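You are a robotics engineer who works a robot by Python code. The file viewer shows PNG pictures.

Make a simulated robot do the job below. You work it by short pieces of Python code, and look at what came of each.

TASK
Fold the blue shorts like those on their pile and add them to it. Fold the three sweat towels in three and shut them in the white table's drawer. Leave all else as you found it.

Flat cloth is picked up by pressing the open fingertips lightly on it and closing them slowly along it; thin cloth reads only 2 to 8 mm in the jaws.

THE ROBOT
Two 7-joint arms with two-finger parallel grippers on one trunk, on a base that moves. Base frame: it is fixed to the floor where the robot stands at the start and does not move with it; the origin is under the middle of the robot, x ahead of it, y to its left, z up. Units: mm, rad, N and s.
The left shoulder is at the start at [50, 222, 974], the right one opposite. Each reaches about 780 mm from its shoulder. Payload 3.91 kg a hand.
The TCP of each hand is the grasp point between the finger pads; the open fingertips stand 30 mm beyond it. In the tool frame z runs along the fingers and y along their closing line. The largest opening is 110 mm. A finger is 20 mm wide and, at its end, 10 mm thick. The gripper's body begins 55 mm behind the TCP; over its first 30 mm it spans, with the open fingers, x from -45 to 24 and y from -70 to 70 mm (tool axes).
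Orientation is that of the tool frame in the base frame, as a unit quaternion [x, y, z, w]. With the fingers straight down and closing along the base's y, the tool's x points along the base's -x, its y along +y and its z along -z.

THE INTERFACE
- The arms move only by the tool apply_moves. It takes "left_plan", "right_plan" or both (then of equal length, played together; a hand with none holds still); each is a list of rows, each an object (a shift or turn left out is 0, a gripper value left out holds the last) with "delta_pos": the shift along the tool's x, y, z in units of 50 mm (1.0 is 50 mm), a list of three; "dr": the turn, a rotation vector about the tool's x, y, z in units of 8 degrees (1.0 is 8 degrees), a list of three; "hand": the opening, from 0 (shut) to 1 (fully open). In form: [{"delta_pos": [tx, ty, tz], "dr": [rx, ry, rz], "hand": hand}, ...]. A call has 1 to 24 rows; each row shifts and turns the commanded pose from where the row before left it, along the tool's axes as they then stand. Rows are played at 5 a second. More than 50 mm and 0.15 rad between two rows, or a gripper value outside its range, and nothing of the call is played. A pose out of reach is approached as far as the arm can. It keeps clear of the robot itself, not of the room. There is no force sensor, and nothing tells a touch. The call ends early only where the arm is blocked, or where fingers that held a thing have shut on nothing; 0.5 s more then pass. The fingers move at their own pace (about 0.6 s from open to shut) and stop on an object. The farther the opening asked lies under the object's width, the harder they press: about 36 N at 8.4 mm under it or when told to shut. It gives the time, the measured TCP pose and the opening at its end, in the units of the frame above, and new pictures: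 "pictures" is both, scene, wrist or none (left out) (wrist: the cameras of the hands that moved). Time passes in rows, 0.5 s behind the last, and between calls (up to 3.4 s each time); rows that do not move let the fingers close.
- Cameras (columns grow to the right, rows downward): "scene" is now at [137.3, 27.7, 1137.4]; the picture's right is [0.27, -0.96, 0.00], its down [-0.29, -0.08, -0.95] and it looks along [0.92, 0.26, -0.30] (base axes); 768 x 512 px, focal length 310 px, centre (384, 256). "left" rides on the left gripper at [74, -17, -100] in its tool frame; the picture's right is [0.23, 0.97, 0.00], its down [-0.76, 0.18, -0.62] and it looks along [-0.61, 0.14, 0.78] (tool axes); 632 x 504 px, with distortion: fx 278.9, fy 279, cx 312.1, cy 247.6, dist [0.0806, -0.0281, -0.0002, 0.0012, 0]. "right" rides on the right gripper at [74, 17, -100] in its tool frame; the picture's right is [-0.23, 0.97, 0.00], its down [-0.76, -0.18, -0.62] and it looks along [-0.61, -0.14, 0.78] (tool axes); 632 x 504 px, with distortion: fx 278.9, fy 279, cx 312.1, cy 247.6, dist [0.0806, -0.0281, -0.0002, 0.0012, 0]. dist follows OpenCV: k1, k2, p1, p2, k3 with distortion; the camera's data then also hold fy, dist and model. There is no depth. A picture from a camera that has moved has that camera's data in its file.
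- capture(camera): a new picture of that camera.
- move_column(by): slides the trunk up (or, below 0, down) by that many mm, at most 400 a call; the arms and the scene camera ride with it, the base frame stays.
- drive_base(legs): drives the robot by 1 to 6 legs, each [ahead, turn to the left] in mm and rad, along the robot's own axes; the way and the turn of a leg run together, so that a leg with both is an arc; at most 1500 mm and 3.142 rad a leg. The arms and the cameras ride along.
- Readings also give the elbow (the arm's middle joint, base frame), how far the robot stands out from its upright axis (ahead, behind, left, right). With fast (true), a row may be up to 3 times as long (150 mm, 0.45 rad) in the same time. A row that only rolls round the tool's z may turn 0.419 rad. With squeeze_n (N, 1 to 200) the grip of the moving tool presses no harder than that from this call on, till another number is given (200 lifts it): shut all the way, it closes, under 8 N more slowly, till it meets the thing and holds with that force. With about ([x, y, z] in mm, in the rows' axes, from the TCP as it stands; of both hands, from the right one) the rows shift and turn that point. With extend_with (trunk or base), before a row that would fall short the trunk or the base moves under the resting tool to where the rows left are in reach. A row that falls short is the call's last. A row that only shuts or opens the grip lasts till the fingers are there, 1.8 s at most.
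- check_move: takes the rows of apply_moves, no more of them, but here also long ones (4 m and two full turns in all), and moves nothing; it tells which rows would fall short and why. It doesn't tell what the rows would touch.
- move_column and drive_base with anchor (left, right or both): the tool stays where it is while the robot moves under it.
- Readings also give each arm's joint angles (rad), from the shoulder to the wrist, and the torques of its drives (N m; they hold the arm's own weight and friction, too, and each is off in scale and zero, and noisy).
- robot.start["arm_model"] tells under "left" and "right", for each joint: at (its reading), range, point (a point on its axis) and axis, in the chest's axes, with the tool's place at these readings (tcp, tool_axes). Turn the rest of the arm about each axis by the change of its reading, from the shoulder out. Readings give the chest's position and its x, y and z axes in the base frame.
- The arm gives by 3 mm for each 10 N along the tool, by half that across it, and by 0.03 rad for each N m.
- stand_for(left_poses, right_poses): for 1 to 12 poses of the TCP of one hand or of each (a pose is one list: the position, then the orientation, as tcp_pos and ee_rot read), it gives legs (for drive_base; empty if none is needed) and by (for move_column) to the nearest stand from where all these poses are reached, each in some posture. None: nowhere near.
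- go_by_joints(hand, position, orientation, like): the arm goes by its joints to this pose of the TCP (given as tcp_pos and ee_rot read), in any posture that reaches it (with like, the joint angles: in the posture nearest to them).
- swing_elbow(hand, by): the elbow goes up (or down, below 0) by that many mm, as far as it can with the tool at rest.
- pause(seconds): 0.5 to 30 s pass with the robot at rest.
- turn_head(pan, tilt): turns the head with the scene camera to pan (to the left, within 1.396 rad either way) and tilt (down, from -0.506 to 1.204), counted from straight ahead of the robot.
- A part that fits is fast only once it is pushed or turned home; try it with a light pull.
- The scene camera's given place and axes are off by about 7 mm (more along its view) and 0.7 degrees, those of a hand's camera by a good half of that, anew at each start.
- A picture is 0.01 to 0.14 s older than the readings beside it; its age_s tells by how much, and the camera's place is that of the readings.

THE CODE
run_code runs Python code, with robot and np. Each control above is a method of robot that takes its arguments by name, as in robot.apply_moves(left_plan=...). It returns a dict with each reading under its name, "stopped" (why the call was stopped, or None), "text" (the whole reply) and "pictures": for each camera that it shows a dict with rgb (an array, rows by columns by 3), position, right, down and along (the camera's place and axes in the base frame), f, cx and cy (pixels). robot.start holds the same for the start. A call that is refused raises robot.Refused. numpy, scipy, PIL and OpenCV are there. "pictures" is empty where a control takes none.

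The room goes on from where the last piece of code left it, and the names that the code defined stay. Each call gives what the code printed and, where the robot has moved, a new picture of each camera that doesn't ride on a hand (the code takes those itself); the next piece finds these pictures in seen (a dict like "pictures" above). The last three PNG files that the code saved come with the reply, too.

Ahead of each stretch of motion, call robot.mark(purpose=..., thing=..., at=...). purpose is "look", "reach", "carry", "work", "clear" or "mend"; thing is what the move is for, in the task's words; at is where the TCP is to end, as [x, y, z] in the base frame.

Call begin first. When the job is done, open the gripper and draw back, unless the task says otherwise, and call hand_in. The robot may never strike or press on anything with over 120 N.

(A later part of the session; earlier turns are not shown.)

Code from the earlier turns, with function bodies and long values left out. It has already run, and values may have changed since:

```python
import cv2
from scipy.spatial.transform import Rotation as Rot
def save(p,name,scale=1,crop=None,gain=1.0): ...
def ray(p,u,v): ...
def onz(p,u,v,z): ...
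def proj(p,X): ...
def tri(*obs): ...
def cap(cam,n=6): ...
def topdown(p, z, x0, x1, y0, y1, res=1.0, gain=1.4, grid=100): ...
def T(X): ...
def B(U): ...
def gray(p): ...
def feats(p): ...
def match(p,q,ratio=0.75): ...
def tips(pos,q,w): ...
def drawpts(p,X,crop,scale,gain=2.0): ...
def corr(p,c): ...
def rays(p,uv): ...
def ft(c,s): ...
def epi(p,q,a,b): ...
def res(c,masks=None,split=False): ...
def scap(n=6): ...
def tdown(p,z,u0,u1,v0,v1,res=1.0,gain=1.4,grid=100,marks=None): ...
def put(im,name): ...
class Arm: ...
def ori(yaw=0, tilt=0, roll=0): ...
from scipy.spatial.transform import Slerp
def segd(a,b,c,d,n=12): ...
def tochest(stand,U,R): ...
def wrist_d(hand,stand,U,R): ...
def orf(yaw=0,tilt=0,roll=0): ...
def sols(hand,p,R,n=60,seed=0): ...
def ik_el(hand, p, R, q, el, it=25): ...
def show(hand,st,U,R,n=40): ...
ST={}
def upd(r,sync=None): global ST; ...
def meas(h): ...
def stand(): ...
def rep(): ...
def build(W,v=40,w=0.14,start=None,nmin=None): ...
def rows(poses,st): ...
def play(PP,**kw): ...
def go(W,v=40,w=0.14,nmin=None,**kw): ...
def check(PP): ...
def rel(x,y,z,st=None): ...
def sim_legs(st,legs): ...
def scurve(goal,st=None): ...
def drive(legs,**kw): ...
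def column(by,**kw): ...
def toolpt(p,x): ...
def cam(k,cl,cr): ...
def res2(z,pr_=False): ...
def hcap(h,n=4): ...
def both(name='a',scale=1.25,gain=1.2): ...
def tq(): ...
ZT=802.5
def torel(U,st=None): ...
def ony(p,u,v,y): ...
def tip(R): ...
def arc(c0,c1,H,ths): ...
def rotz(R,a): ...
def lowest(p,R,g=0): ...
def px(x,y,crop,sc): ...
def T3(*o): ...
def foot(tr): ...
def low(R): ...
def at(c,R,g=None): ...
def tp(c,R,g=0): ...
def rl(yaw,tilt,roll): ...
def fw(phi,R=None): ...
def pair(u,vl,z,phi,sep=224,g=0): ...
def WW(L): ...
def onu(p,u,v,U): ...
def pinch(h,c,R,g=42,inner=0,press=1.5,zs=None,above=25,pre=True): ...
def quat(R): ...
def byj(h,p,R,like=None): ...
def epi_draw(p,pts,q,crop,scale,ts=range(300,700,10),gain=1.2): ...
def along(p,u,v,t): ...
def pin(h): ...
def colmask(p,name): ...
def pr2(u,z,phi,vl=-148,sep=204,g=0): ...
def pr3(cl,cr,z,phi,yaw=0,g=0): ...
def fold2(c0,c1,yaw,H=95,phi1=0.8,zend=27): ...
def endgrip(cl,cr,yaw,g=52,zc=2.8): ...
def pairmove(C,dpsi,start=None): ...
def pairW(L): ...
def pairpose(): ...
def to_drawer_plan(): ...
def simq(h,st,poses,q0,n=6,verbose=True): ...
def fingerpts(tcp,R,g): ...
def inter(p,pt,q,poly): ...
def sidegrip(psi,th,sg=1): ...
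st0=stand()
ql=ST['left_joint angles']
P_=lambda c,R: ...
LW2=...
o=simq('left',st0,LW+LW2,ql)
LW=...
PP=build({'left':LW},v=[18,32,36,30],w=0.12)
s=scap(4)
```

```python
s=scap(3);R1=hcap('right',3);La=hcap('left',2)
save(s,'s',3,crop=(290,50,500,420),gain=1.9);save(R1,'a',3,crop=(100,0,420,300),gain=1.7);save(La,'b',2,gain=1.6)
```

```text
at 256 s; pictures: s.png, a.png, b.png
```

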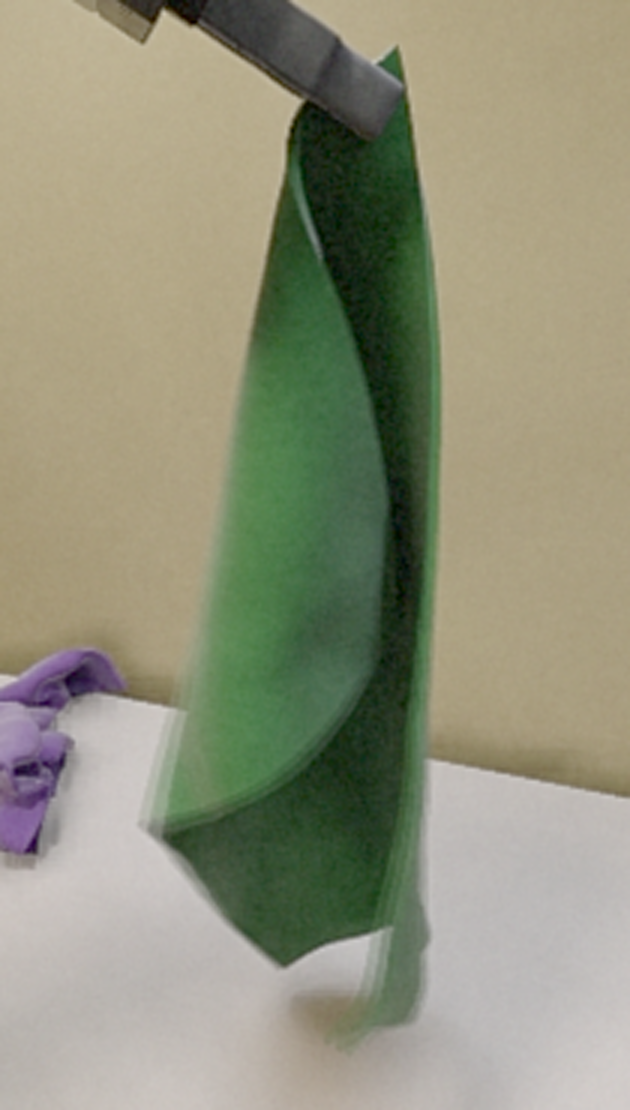

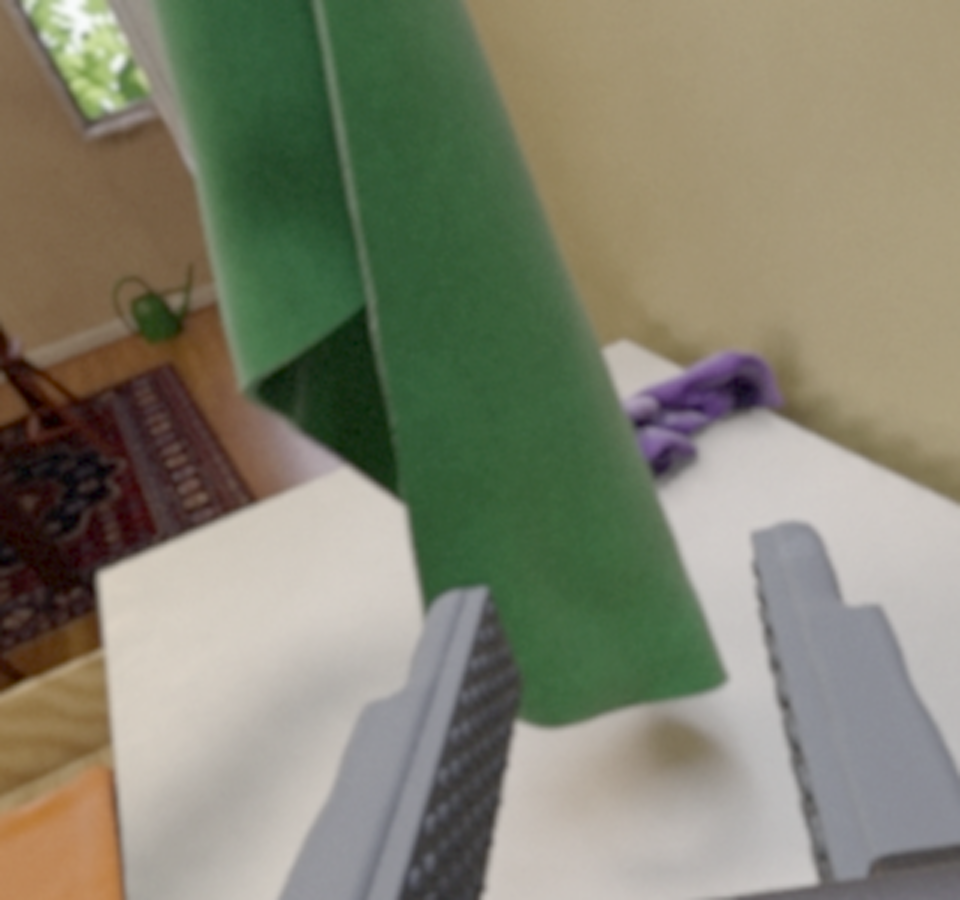

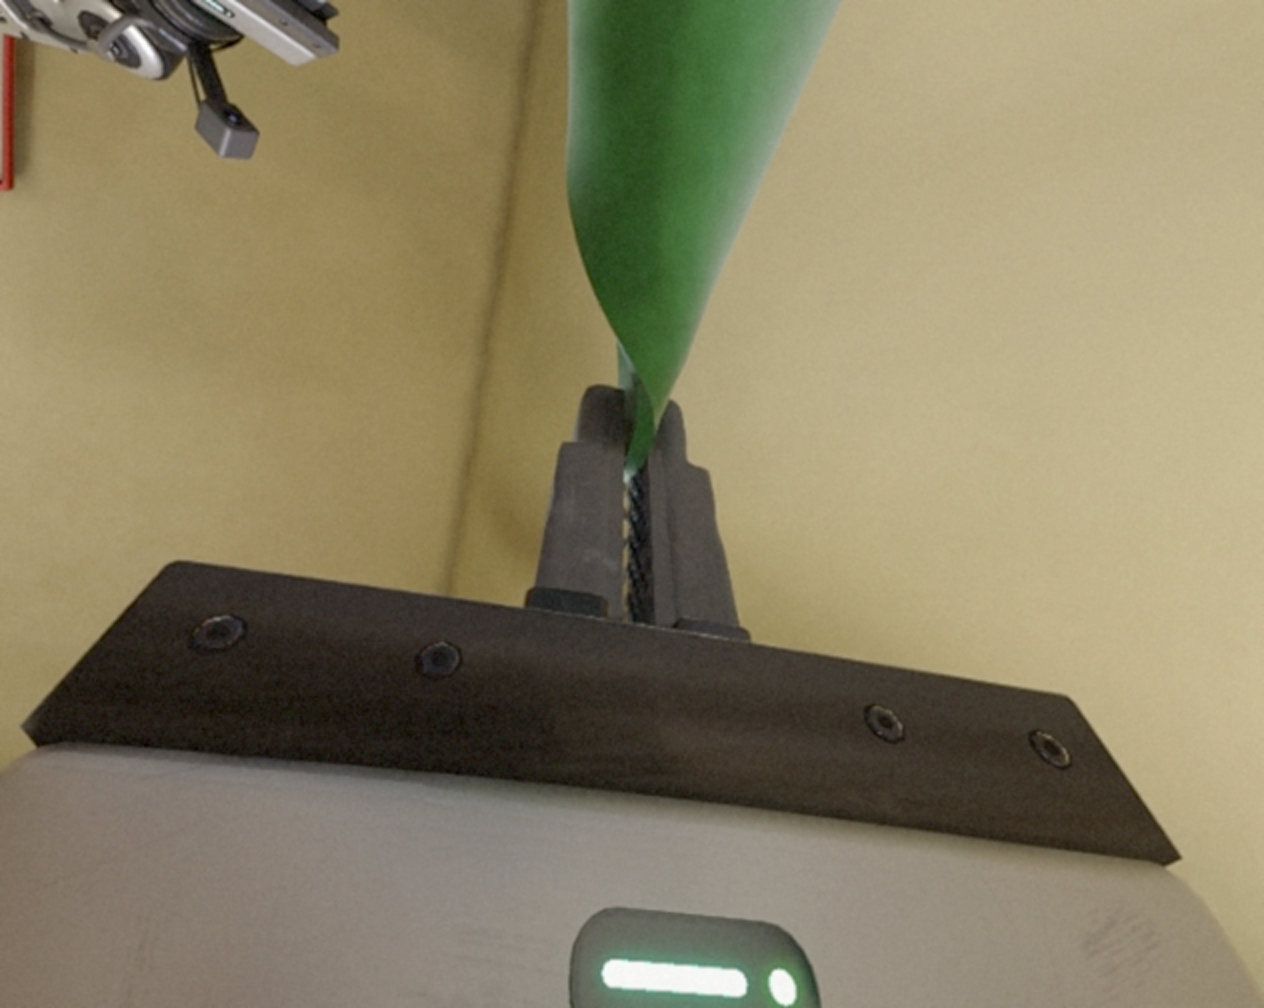

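```python
s=scap(5);R1=hcap('right',3)
save(s,'s',10,crop=(360,45,460,135),gain=2.2);save(s,'t',5,crop=(335,140,455,345),gain=2.2);save(R1,'a',3,crop=(100,0,420,300),gain=1.7)
p_,R_=meas('left')
def toplane(p,u,v,p0,n):
    o,d=ray(p,u,v);o,d=T(o),T(d);return o+d*((p0-o)@n)/(d@n)
c5=(290,50,500,420)
for q in[(398,45),(378,65),(408,110),(420,200),(303,103),(290,150)]:
    X=toplane(s,*px(*q,c5,3),p_,R_[:,1]);print(q,(R_.T@(X-p_)).round(1))
```

```text
(398, 45) [-20.    0.   23.3]
(378, 65) [-11.1   0.   20.4]
(408, 110) [-5.  -0.  38.1]
(420, 200) [17.8 -0.  59.6]
(303, 103) [13.2  0.   2.9]
(290, 150) [28.8 -0.   6.6]
at 257 s; pictures: s.png, t.png, a.png
```

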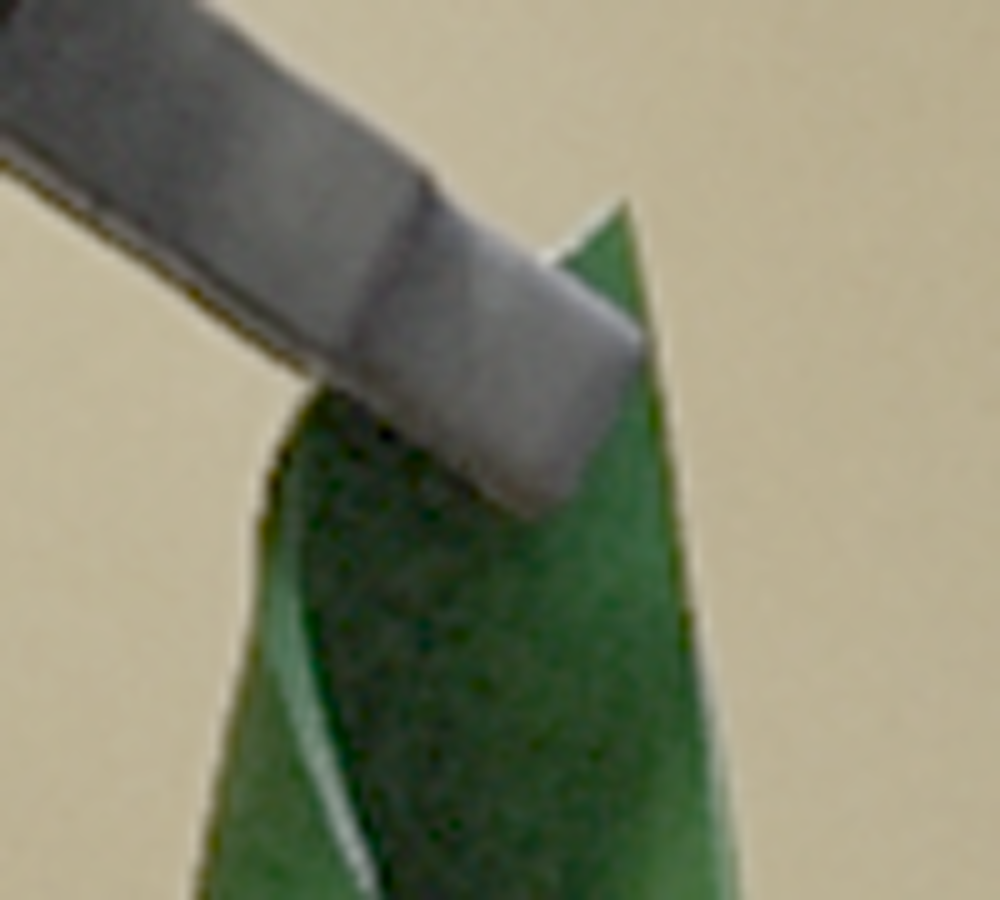

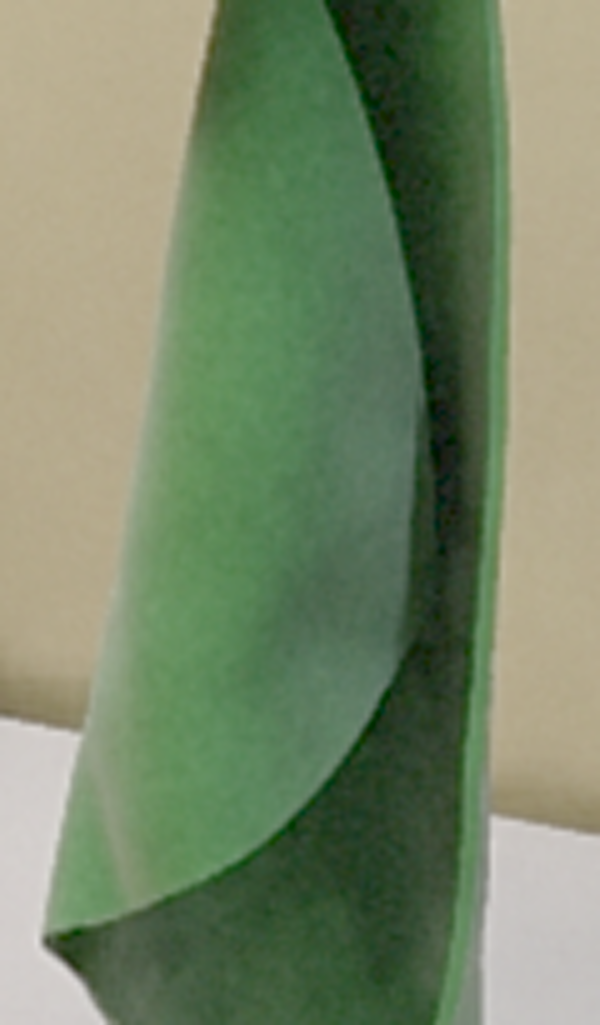

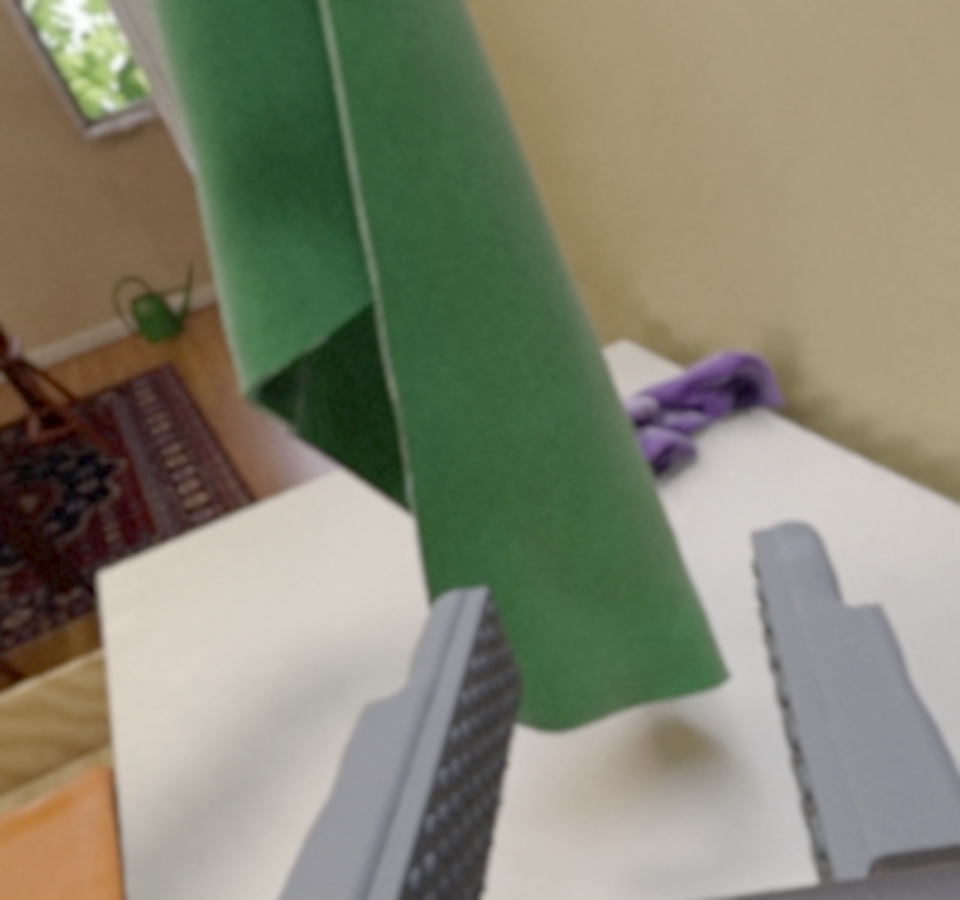

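```python
c6=(335,140,455,345);c7=(100,0,420,300);S3=s
print('low left',T3((s,*px(47,937,c6,5)),(R1,*px(245,392,c7,3))))
polyE=[px(*q,c7,3) for q in[(322,0),(345,170),(372,300),(400,450),(428,595)]]
for pt in[(492,450),(480,650),(465,850),(450,1000)]: print('right wall edge',inter(s,px(*pt,c6,5),R1,polyE))
polyL=[px(*q,c7,3) for q in[(245,392),(280,360),(330,328),(372,300)]]
for pt in[(150,905),(250,855),(320,790),(370,720),(400,665)]: print('long edge',inter(s,px(*pt,c6,5),R1,polyL))
polyS=[px(*q,c7,3) for q in[(160,0),(195,170),(215,290),(245,392)]]
print(T(s['position']),T(R1['position']),pin('left'))
put(epi_draw(s,[px(437,550,c6,5),px(410,650,c6,5),px(420,380,c6,5),px(330,0,c6,5)],R1,(100,-0,420,300),3,ts=range(380,600,10),gain=1.7),'a')
save(s,'s',9,crop=(370,190,450,310),gain=2.6)
```

```text
low left (array([ 983.8,  -73. , 1062.9]), array([6.8, 6.8]))
right wall edge (array([1059.6, -167.2, 1177.2]), 0.08)
right wall edge (array([1043.7, -171.2, 1128.1]), 0.16)
right wall edge (array([1029.6, -174.4, 1073.9]), 0.36)
right wall edge (array([1018.4, -175.8, 1031.3]), 0.01)
long edge (array([ 986.2, -101. , 1074.2]), 2.82)
long edge (array([ 995.6, -124.7, 1085.8]), 0.07)
long edge (array([1016.4, -137.1, 1094.3]), 0.11)
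long edge (array([1043.4, -143.5, 1100.5]), 0.04)
long edge (array([1045.9, -150.5, 1109. ]), 7.56)
[ 697.64 -215.87 1335.65] [ 987.13 -492.06 1189.77] [1080. -130. 1335.]
at 257 s; pictures: a.png, s.png
```

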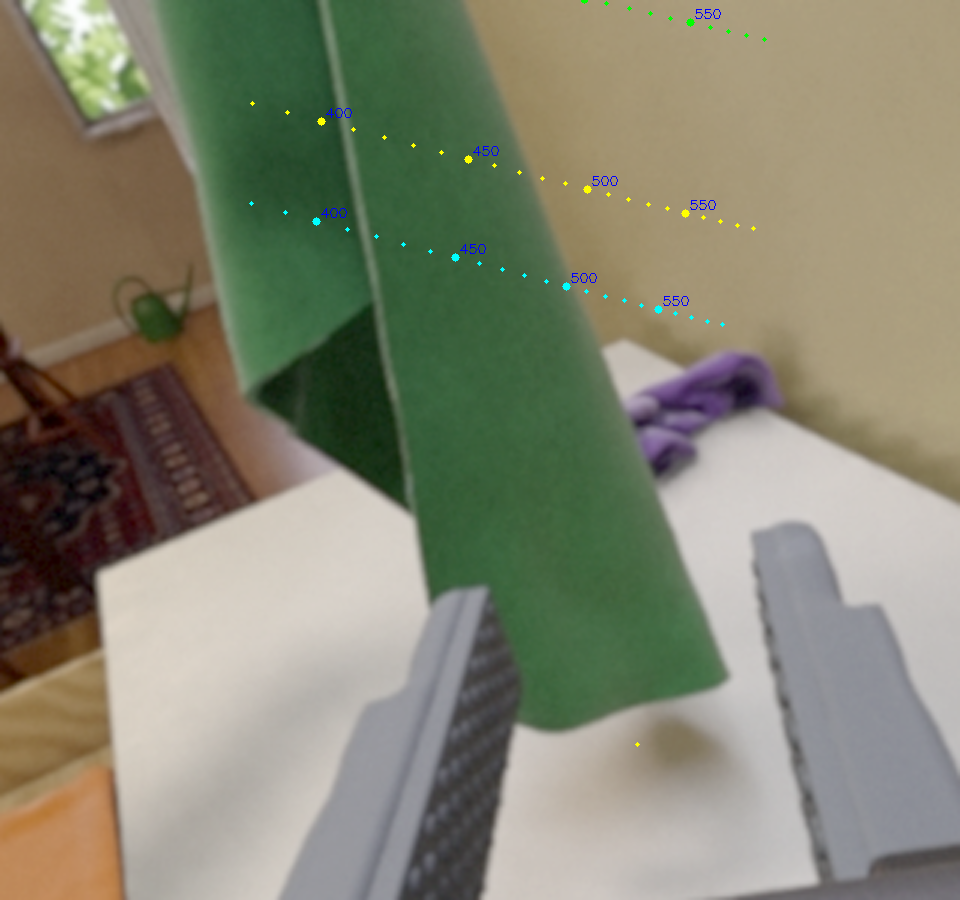

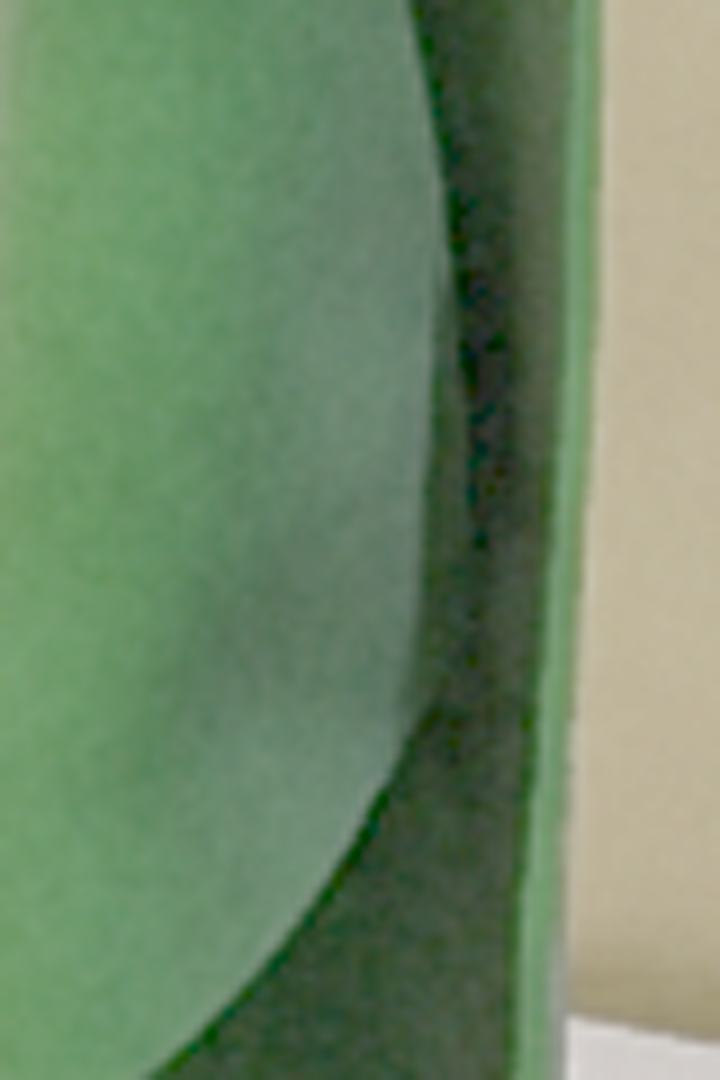

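```python
import scipy.sparse as sp, scipy.sparse.linalg as spl, time
class Cloth:
    def __init__(s,c=45,ns=14,nl=22,W=278,L=450,ksh=0.03):
        s.ns,s.nl=ns,nl;a,b=W/(ns-1),L/(nl-1);s.uv=np.array([(i*a,j*b) for i in range(ns) for j in range(nl)]);I=lambda i,j:i*nl+j;s.I=I;N=ns*nl
        E=[];k=[]
        for i in range(ns):
            for j in range(nl):
                if i+1<ns:E.append((I(i,j),I(i+1,j)));k.append(1)
                if j+1<nl:E.append((I(i,j),I(i,j+1)));k.append(1)
                if i+1<ns and j+1<nl:E+=[(I(i,j),I(i+1,j+1)),(I(i+1,j),I(i,j+1))];k+=[ksh,ksh]
        s.E=np.array(E);s.k=np.array(k)*3e5;s.l=np.linalg.norm(s.uv[s.E[:,0]]-s.uv[s.E[:,1]],axis=1)
        d2=lambda n,h:sp.diags([1,-2,1],[0,1,2],(n-2,n))/h**2;d1=lambda n,h:sp.diags([-1,1],[0,1],(n-1,n))/h
        A=sp.kron(d2(ns,a),sp.eye(nl));Bq=sp.kron(sp.eye(ns),d2(nl,b));C=sp.kron(d1(ns,a),d1(nl,b))
        s.Q=((A.T@A+Bq.T@Bq+2*C.T@C)*a*b*c**3).tocsr();s.Q3=sp.kron(s.Q,sp.eye(3)).tocsr()
        w=np.ones((ns,nl));w[[0,-1]]*=.5;w[:,[0,-1]]*=.5;s.w=w.ravel()*a*b
        s.D=sp.csr_matrix((np.r_[np.ones(len(E)),-np.ones(len(E))],(np.r_[np.arange(len(E)),np.arange(len(E))],np.r_[s.E[:,0],s.E[:,1]])),(len(E),N));s.D3=sp.kron(s.D,sp.eye(3)).tocsr()
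    def en(s,x,ix,tg):
        d=np.linalg.norm(s.D@x,axis=1)-s.l
        return .5*(s.k*d*d).sum()+.5*(x*(s.Q@x)).sum()+s.w@x[:,2]+.5*3e5*((x[ix]-tg)**2).sum()+.5*300*(np.minimum(x[:,2]-ZT,0)**2).sum()
    def solve(s,x,ix,tg,it=80,tol=0.05):
        x=x.copy();m=len(s.l)
        for n in range(it):
            e=s.D@x;L=np.linalg.norm(e,axis=1);t=e/L[:,None];F=s.k*(L-s.l)
            g=s.D.T@(t*F[:,None])+s.Q@x;g[:,2]+=s.w+300*np.minimum(x[:,2]-ZT,0);g[ix]+=3e5*(x[ix]-tg)
            tt=t[:,:,None]*t[:,None,:];Hb=s.k[:,None,None]*tt+(np.maximum(F,0)/L)[:,None,None]*(np.eye(3)-tt)
            dg=np.full(x.shape,0.05);dg[ix]+=3e5;dg[:,2]+=300*(x[:,2]<ZT)
            H=s.D3.T@sp.bsr_matrix((Hb,np.arange(m),np.arange(m+1)))@s.D3+s.Q3+sp.diags(dg.ravel())
            dx=-spl.spsolve(H.tocsc(),g.ravel()).reshape(-1,3);a=min(1.6,15/np.abs(dx).max());E0=s.en(x,ix,tg)
            while s.en(x+a*dx,ix,tg)>E0 and a>1e-3:a*=.5
            x+=a*dx
            if np.abs(dx).max()<tol:break
        return x
dS=np.array([.83,0,-.56]);dL=np.array([.56,0,.83]);cA=np.array([-20,0,23.3])
def gripT(cl,p,R):
    ix=np.array([cl.I(0,0),cl.I(1,0),cl.I(0,1),cl.I(1,1)]);return ix,p+(cA+cl.uv[ix,:1]*dS+cl.uv[ix,1:]*dL)@R.T
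def cone0(cl,p,R,sgn=-1,beta=0.26):
    r=np.linalg.norm(cl.uv,axis=1);ph=np.arctan2(cl.uv[:,1],cl.uv[:,0])-0.9;th=ph/np.sin(beta);ap=p+R@cA
    n=R[:,1]*[1,1,0]*sgn;n/=np.linalg.norm(n);t=R@(dL-dS)*[1,1,0];t/=np.linalg.norm(t)
    return ap+r[:,None]*(np.sin(beta)*(-np.cos(th)[:,None]*n+np.sin(th)[:,None]*t)+[0,0,-np.cos(beta)])
def drawcl(cl,x,c0,size=420):
    im=np.full((size,size,3),255,np.uint8);G=x.reshape(cl.ns,cl.nl,3);f=lambda P:np.int32(np.c_[size/2-(P[:,1]-c0[1])*1.3,size/2-(P[:,0]-c0[0])*1.3])
    for i in range(cl.ns):cv2.polylines(im,[f(G[i])],False,(200,200,200),1)
    for P,col in((G[:,0],(255,0,0)),(G[-1],(0,150,0)),(G[0],(0,0,255)),(G[:,-1],(200,0,200))):cv2.polylines(im,[f(P)],False,col,2)
    zD=G[-1,0,2];e=cl.E[cl.k>1e5];m=(x[e[:,0],2]-zD-10)*(x[e[:,1],2]-zD-10)<0
    for a,b in e[m]:
        t=(zD+10-x[a,2])/(x[b,2]-x[a,2]);cv2.circle(im,tuple(f((x[a]*(1-t)+x[b]*t)[None])[0].tolist()),3,(0,0,0),-1)
    cv2.circle(im,tuple(f(G[-1,:1])[0].tolist()),6,(255,120,0),2);return im
t0=time.time();ims=[];SOL={}
for c in(35,50,70):
    cl=Cloth(c);x=cl.solve(cone0(cl,p_,R_),*gripT(cl,p_,R_),it=150);SOL[c]=(cl,x);G=x.reshape(cl.ns,cl.nl,3)
    print(c,'D',G[-1,0].round(),'B',G[0,-1].round(),'C',G[-1,-1].round(),time.time()-t0);ims.append(drawcl(cl,x,pin('left')))
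put(np.hstack(ims),'t')
put(np.hstack([drawpts(S3,np.array([B(q) for q in SOL[c][1]]),(290,50,500,420),2,1.9) for c in SOL]),'s')
```

```text
35 D [ 936. -163. 1150.] B [1027. -295.  941.] C [1127.  -77.  828.] 0.6421108245849609
50 D [ 908.   14. 1207.] B [1126. -337.  956.] C [1089.  -96.  824.] 1.5495641231536865
70 D [ 973.   83. 1222.] B [1179. -323.  957.] C [1069. -105.  825.] 2.2956502437591553
at 257 s; pictures: t.png, s.png
```

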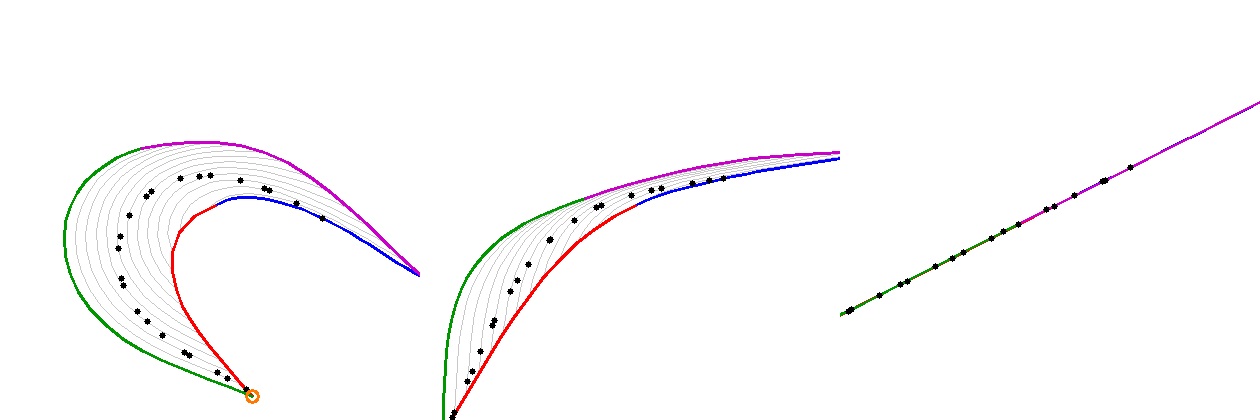

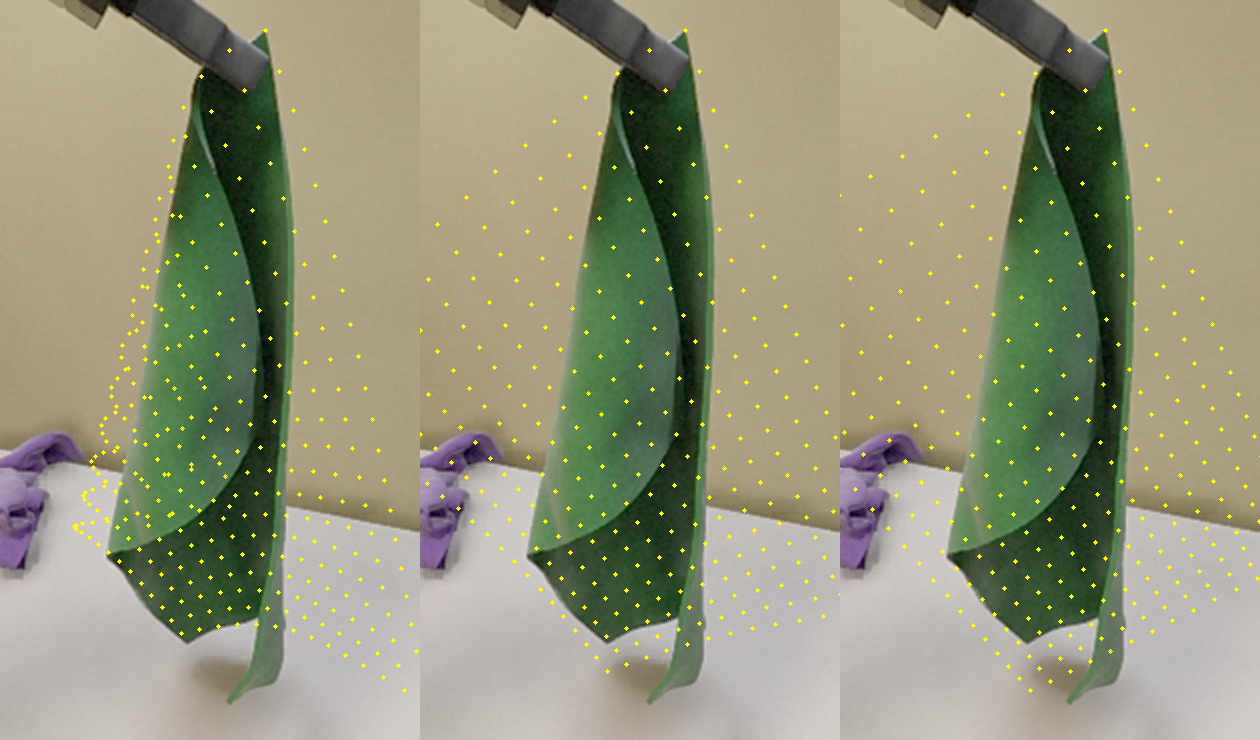

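```python
ims=[];SOL={}
for c in(15,20,25):
    cl=Cloth(c,ksh=0.03);x=cl.solve(cone0(cl,p_,R_,beta=0.2),*gripT(cl,p_,R_),it=400);SOL[c]=(cl,x);G=x.reshape(cl.ns,cl.nl,3)
    print(c,'D',G[-1,0].round(),'B',G[0,-1].round(),'C',G[-1,-1].round());ims.append(drawcl(cl,x,pin('left')))
put(np.hstack(ims),'t')
put(np.hstack([drawpts(S3,np.array([B(q) for q in SOL[c][1]]),(290,50,500,420),2,1.9) for c in SOL]),'s')
```

```text
15 D [1063. -193. 1128.] B [1000. -159.  923.] C [1116.  -91.  827.]
20 D [1041. -204. 1132.] B [ 989. -191.  926.] C [1122.  -85.  828.]
25 D [1009. -206. 1136.] B [ 991. -232.  931.] C [1128.  -79.  829.]
at 257 s; pictures: t.png, s.png
```

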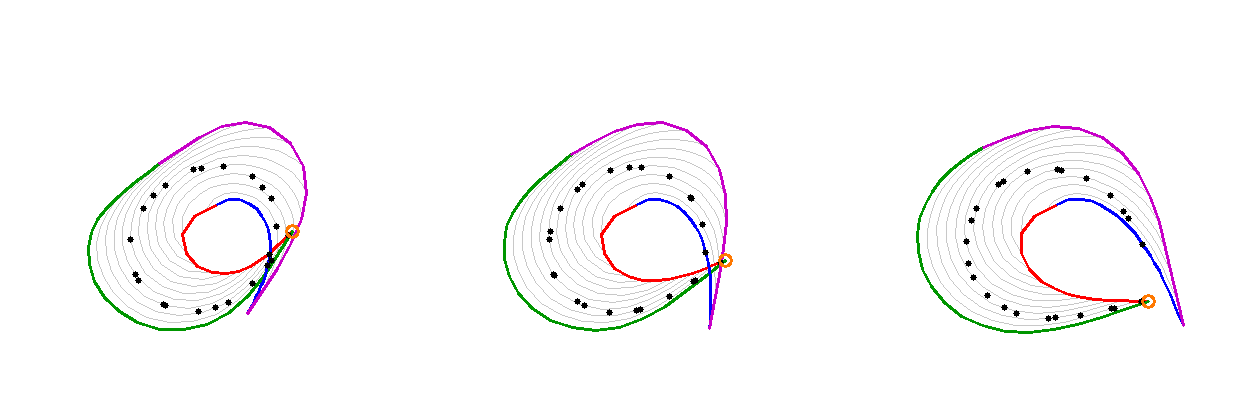

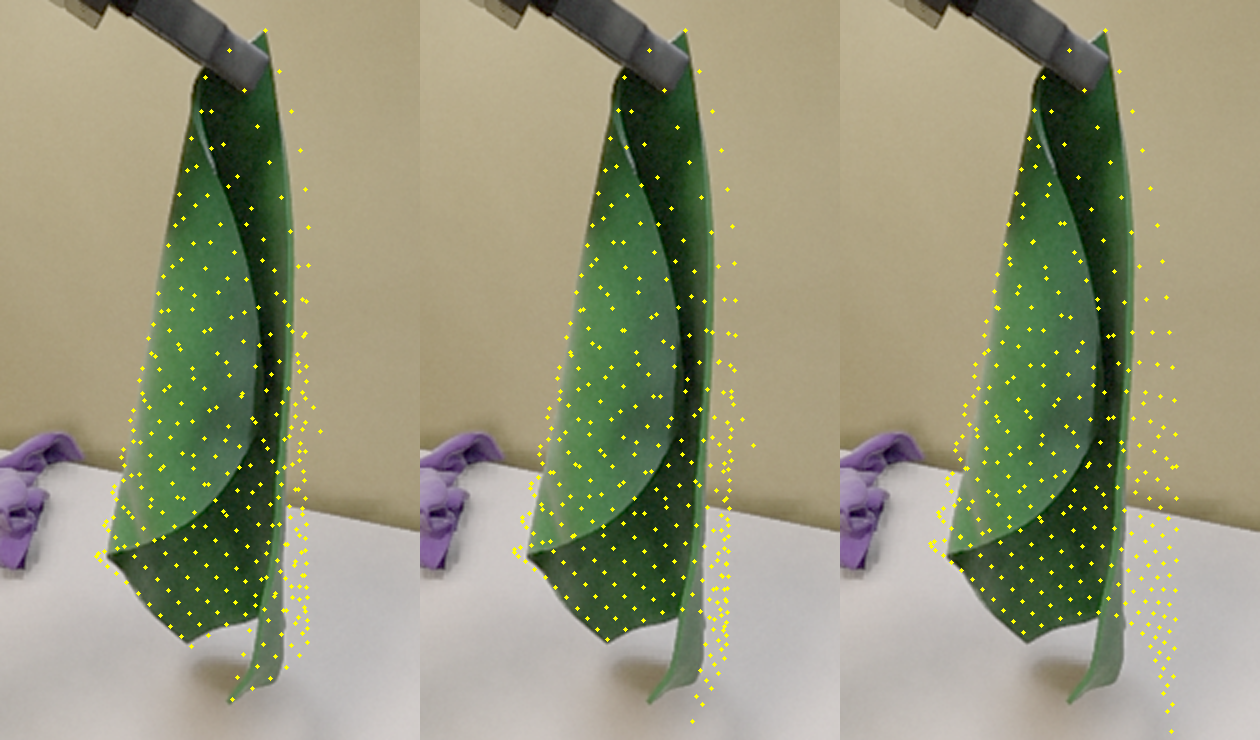

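```python
cl=Cloth(14);x0=cl.solve(cone0(cl,p_,R_,beta=0.2),*gripT(cl,p_,R_),it=500)
pc=p_+R_@[0,0,20.]
def follow(x,Ra,Rb,n=6,pa=None,pb=None,it=60):
    pa=pc if pa is None else pa;pb=pa if pb is None else pb
    sl=Slerp([0,1],Rot.from_matrix([Ra,Rb]))
    for t in np.linspace(0,1,n+1)[1:]:
        R=sl(t).as_matrix();p=pa+(pb-pa)*t-R@[0,0,20.];x=cl.solve(x,*gripT(cl,p,R),it=it if t<1 else 400)
    return x
rows_=[];t0=time.time()
for dt in(-0.6,0,0.6):
    ims=[]
    for dr in(-0.9,-0.45,0.45,0.9):
        hd=np.array([np.cos(-1.1),np.sin(-1.1),0])
        Rb=Rot.from_rotvec(hd*dr).as_matrix()@ori(-1.1,1.05+dt);x=follow(x0,R_,Rb,n=4)
        im=drawcl(cl,x,pc,330);cv2.putText(im,'dt %.1f dr %.2f'%(dt,dr),(5,15),0,0.5,(0,0,0),1);ims.append(im)
    rows_.append(np.hstack(ims))
put(np.vstack(rows_),'t');print(time.time()-t0)
```

```text
34.794474601745605
at 257 s; pictures: t.png
```

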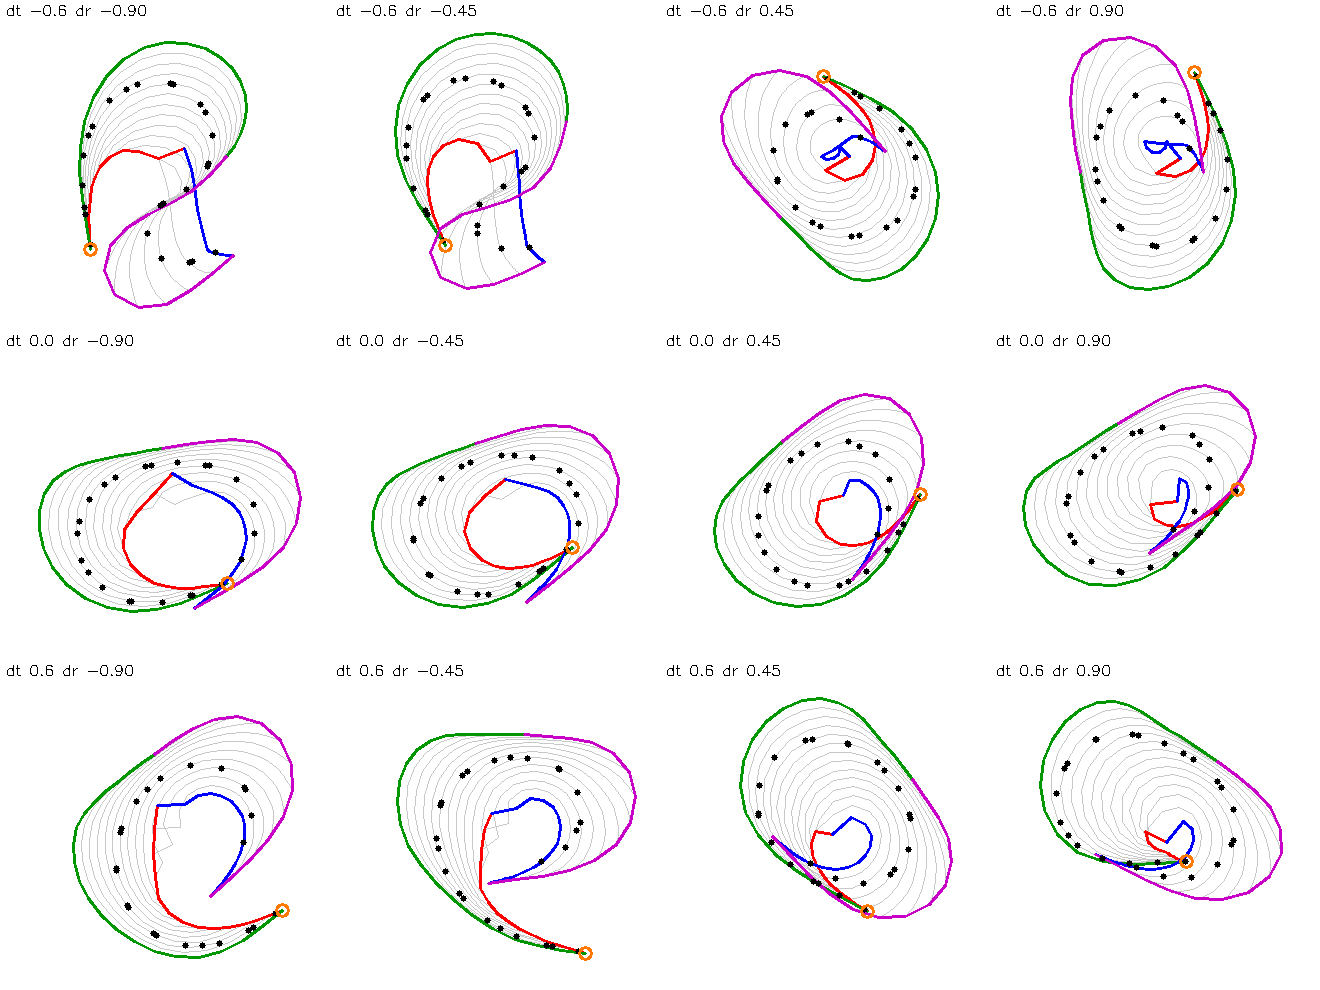

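```python
def Rof(dt,dr,yaw=-1.1):
    hd=np.array([np.cos(yaw),np.sin(yaw),0]);return Rot.from_rotvec(hd*dr).as_matrix()@ori(yaw,1.05+dt)
rows_=[];XS={}
for path in([(0.15,-0.5),(0.3,-0.7),(0.45,-0.7),(0.6,-0.7)],[(0.05,-0.8),(0.15,-1.1),(0.35,-1.1),(0.55,-0.9)],[(0.2,-0.2),(0.35,-0.35),(0.5,-0.45),(0.8,-0.5)]):
    ims=[];x=x0;Ra=R_
    for dt,dr in path:
        Rb=Rof(dt,dr);x=follow(x,Ra,Rb,n=2);Ra=Rb;XS[(dt,dr)]=x
        im=drawcl(cl,x,pc,330);cv2.putText(im,'dt %.2f dr %.2f zD %.0f'%(dt,dr,x[cl.I(cl.ns-1,0),2]),(5,15),0,0.5,(0,0,0),1);ims.append(im)
    rows_.append(np.hstack(ims))
put(np.vstack(rows_),'t')
```

```text
at 257 s; pictures: t.png
```

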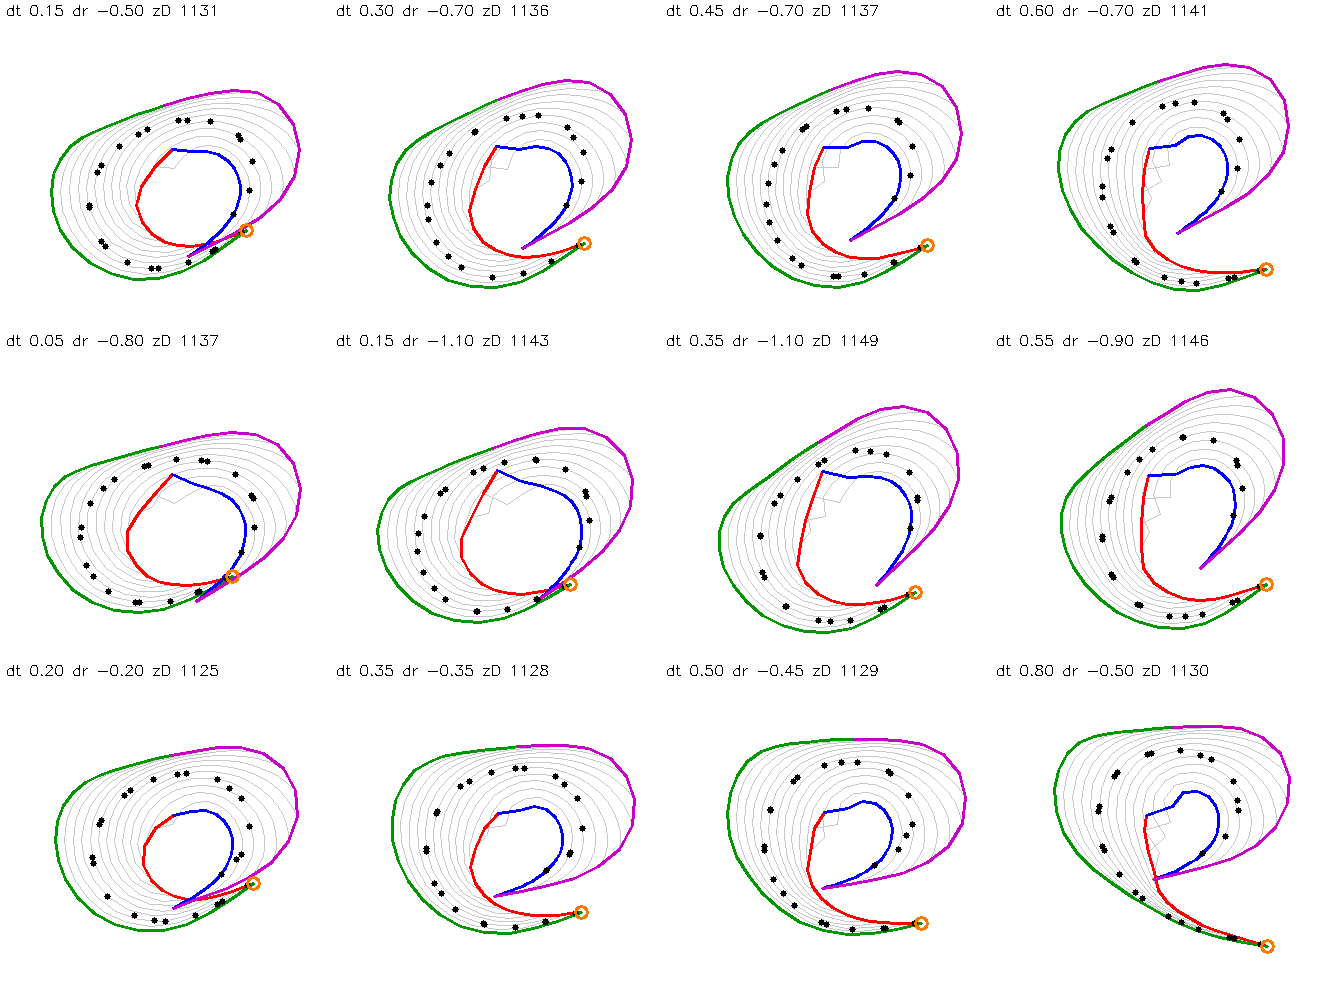

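```python
Wl=[(pc-Rof(*a)@[0,0,20.],Rof(*a),0) for a in[(-0.03,-0.35),(0,-0.7),(0.12,-1.05),(0.35,-1.08),(0.58,-0.85)]]
PP=build({'left':Wl},v=20,w=0.1);check(PP)
robot.mark(purpose='work',thing='green sweat towel',at=B(Wl[-1][0]).tolist())
play(PP);rep()
```

```text
17 rows: every row is in reach
t 260.4 stopped None stand [ 554.99 -246.55    0.01 1198.7 ]
  left [1069.2 -106.7 1339.7] err [ 1.  -0.1  0.3] rot err 0.004 grip 3.6 q [ 1.46  0.98 -0.96  1.75  2.2  -0.56  0.34] el [ 778.  214. 1190.]
  right [1010.3 -409.8 1109.9] err [ 0.1  0.3 -0.1] rot err 0.000 grip 42.3 q [ 0.62  1.21 -0.7   2.03 -0.74  0.47 -1.11] el [ 689. -743. 1112.]
at 261 s; pictures: scene
```

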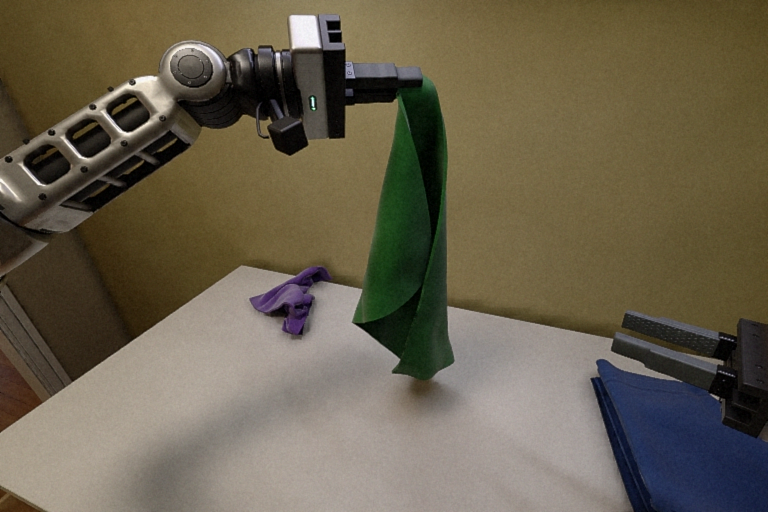

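```python
s=scap(3);R1=hcap('right',3)
save(s,'s',3,crop=(290,50,520,420),gain=1.9);save(R1,'a',2,gain=1.5)
```

```text
at 262 s; pictures: s.png, a.png
```

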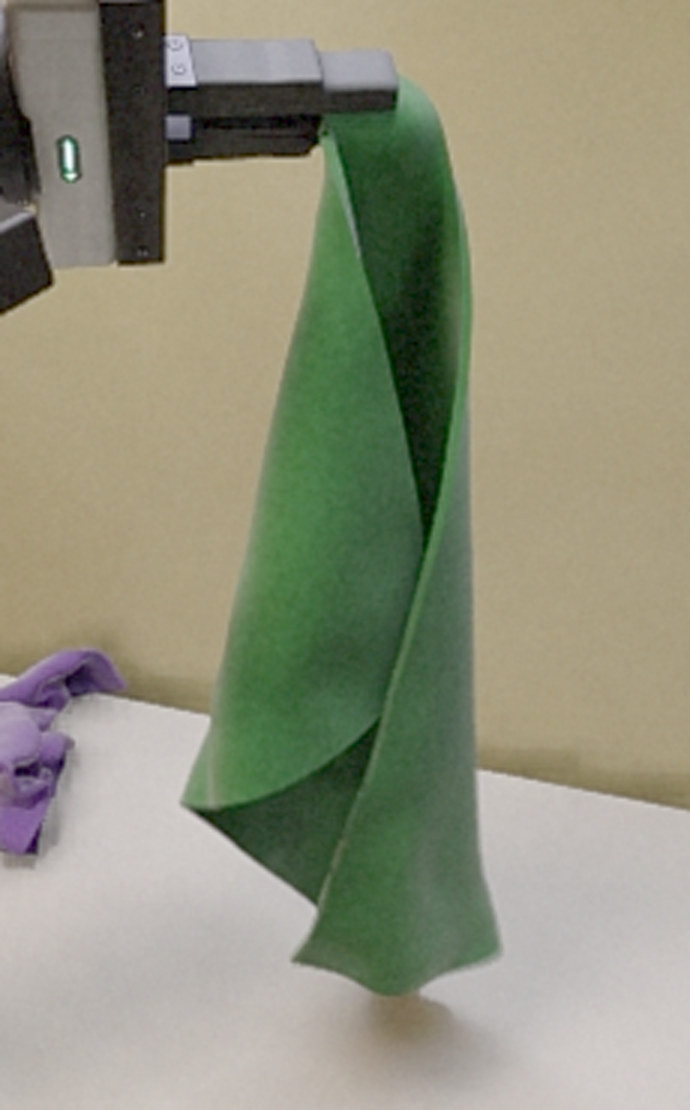

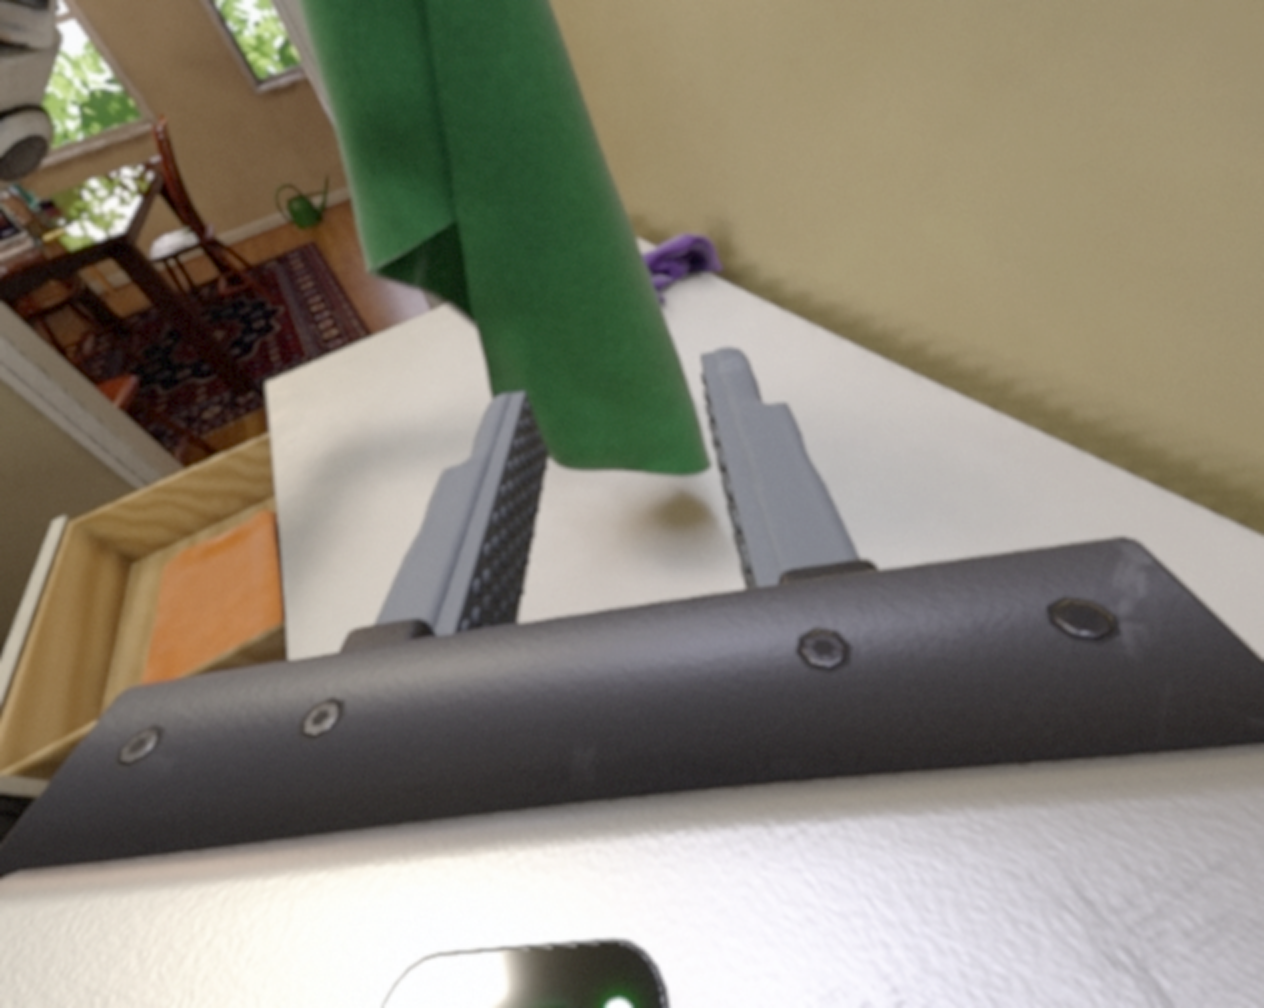

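```python
Rn=meas('left')[1];xn=follow(XS[(0.55,-0.9)],Rof(0.55,-0.9),Rn,n=1)
rows_=[];XS2={}
for path in([(0,-0.9,-0.7),(-0.2,-0.9,-0.4),(-0.4,-0.9,-0.1),(-0.6,-0.9,0.2)],[(0,-1.2,-0.7),(-0.2,-1.3,-0.4),(-0.4,-1.3,-0.1),(-0.6,-1.3,0.2)],[(0,-0.7,-0.7),(-0.3,-0.6,-0.4),(-0.6,-0.6,0),(-0.9,-0.6,0.4)]):
    ims=[];x=xn;Ra=Rn
    for a in path:
        Rb=Rof(*a);x=follow(x,Ra,Rb,n=3);Ra=Rb;XS2[a]=x
        im=drawcl(cl,x,pc,330);cv2.putText(im,'%s zD %.0f'%(a,x[cl.I(cl.ns-1,0),2]),(5,15),0,0.5,(0,0,0),1);ims.append(im)
    rows_.append(np.hstack(ims))
put(np.vstack(rows_),'t')
```

```text
at 262 s; pictures: t.png
```

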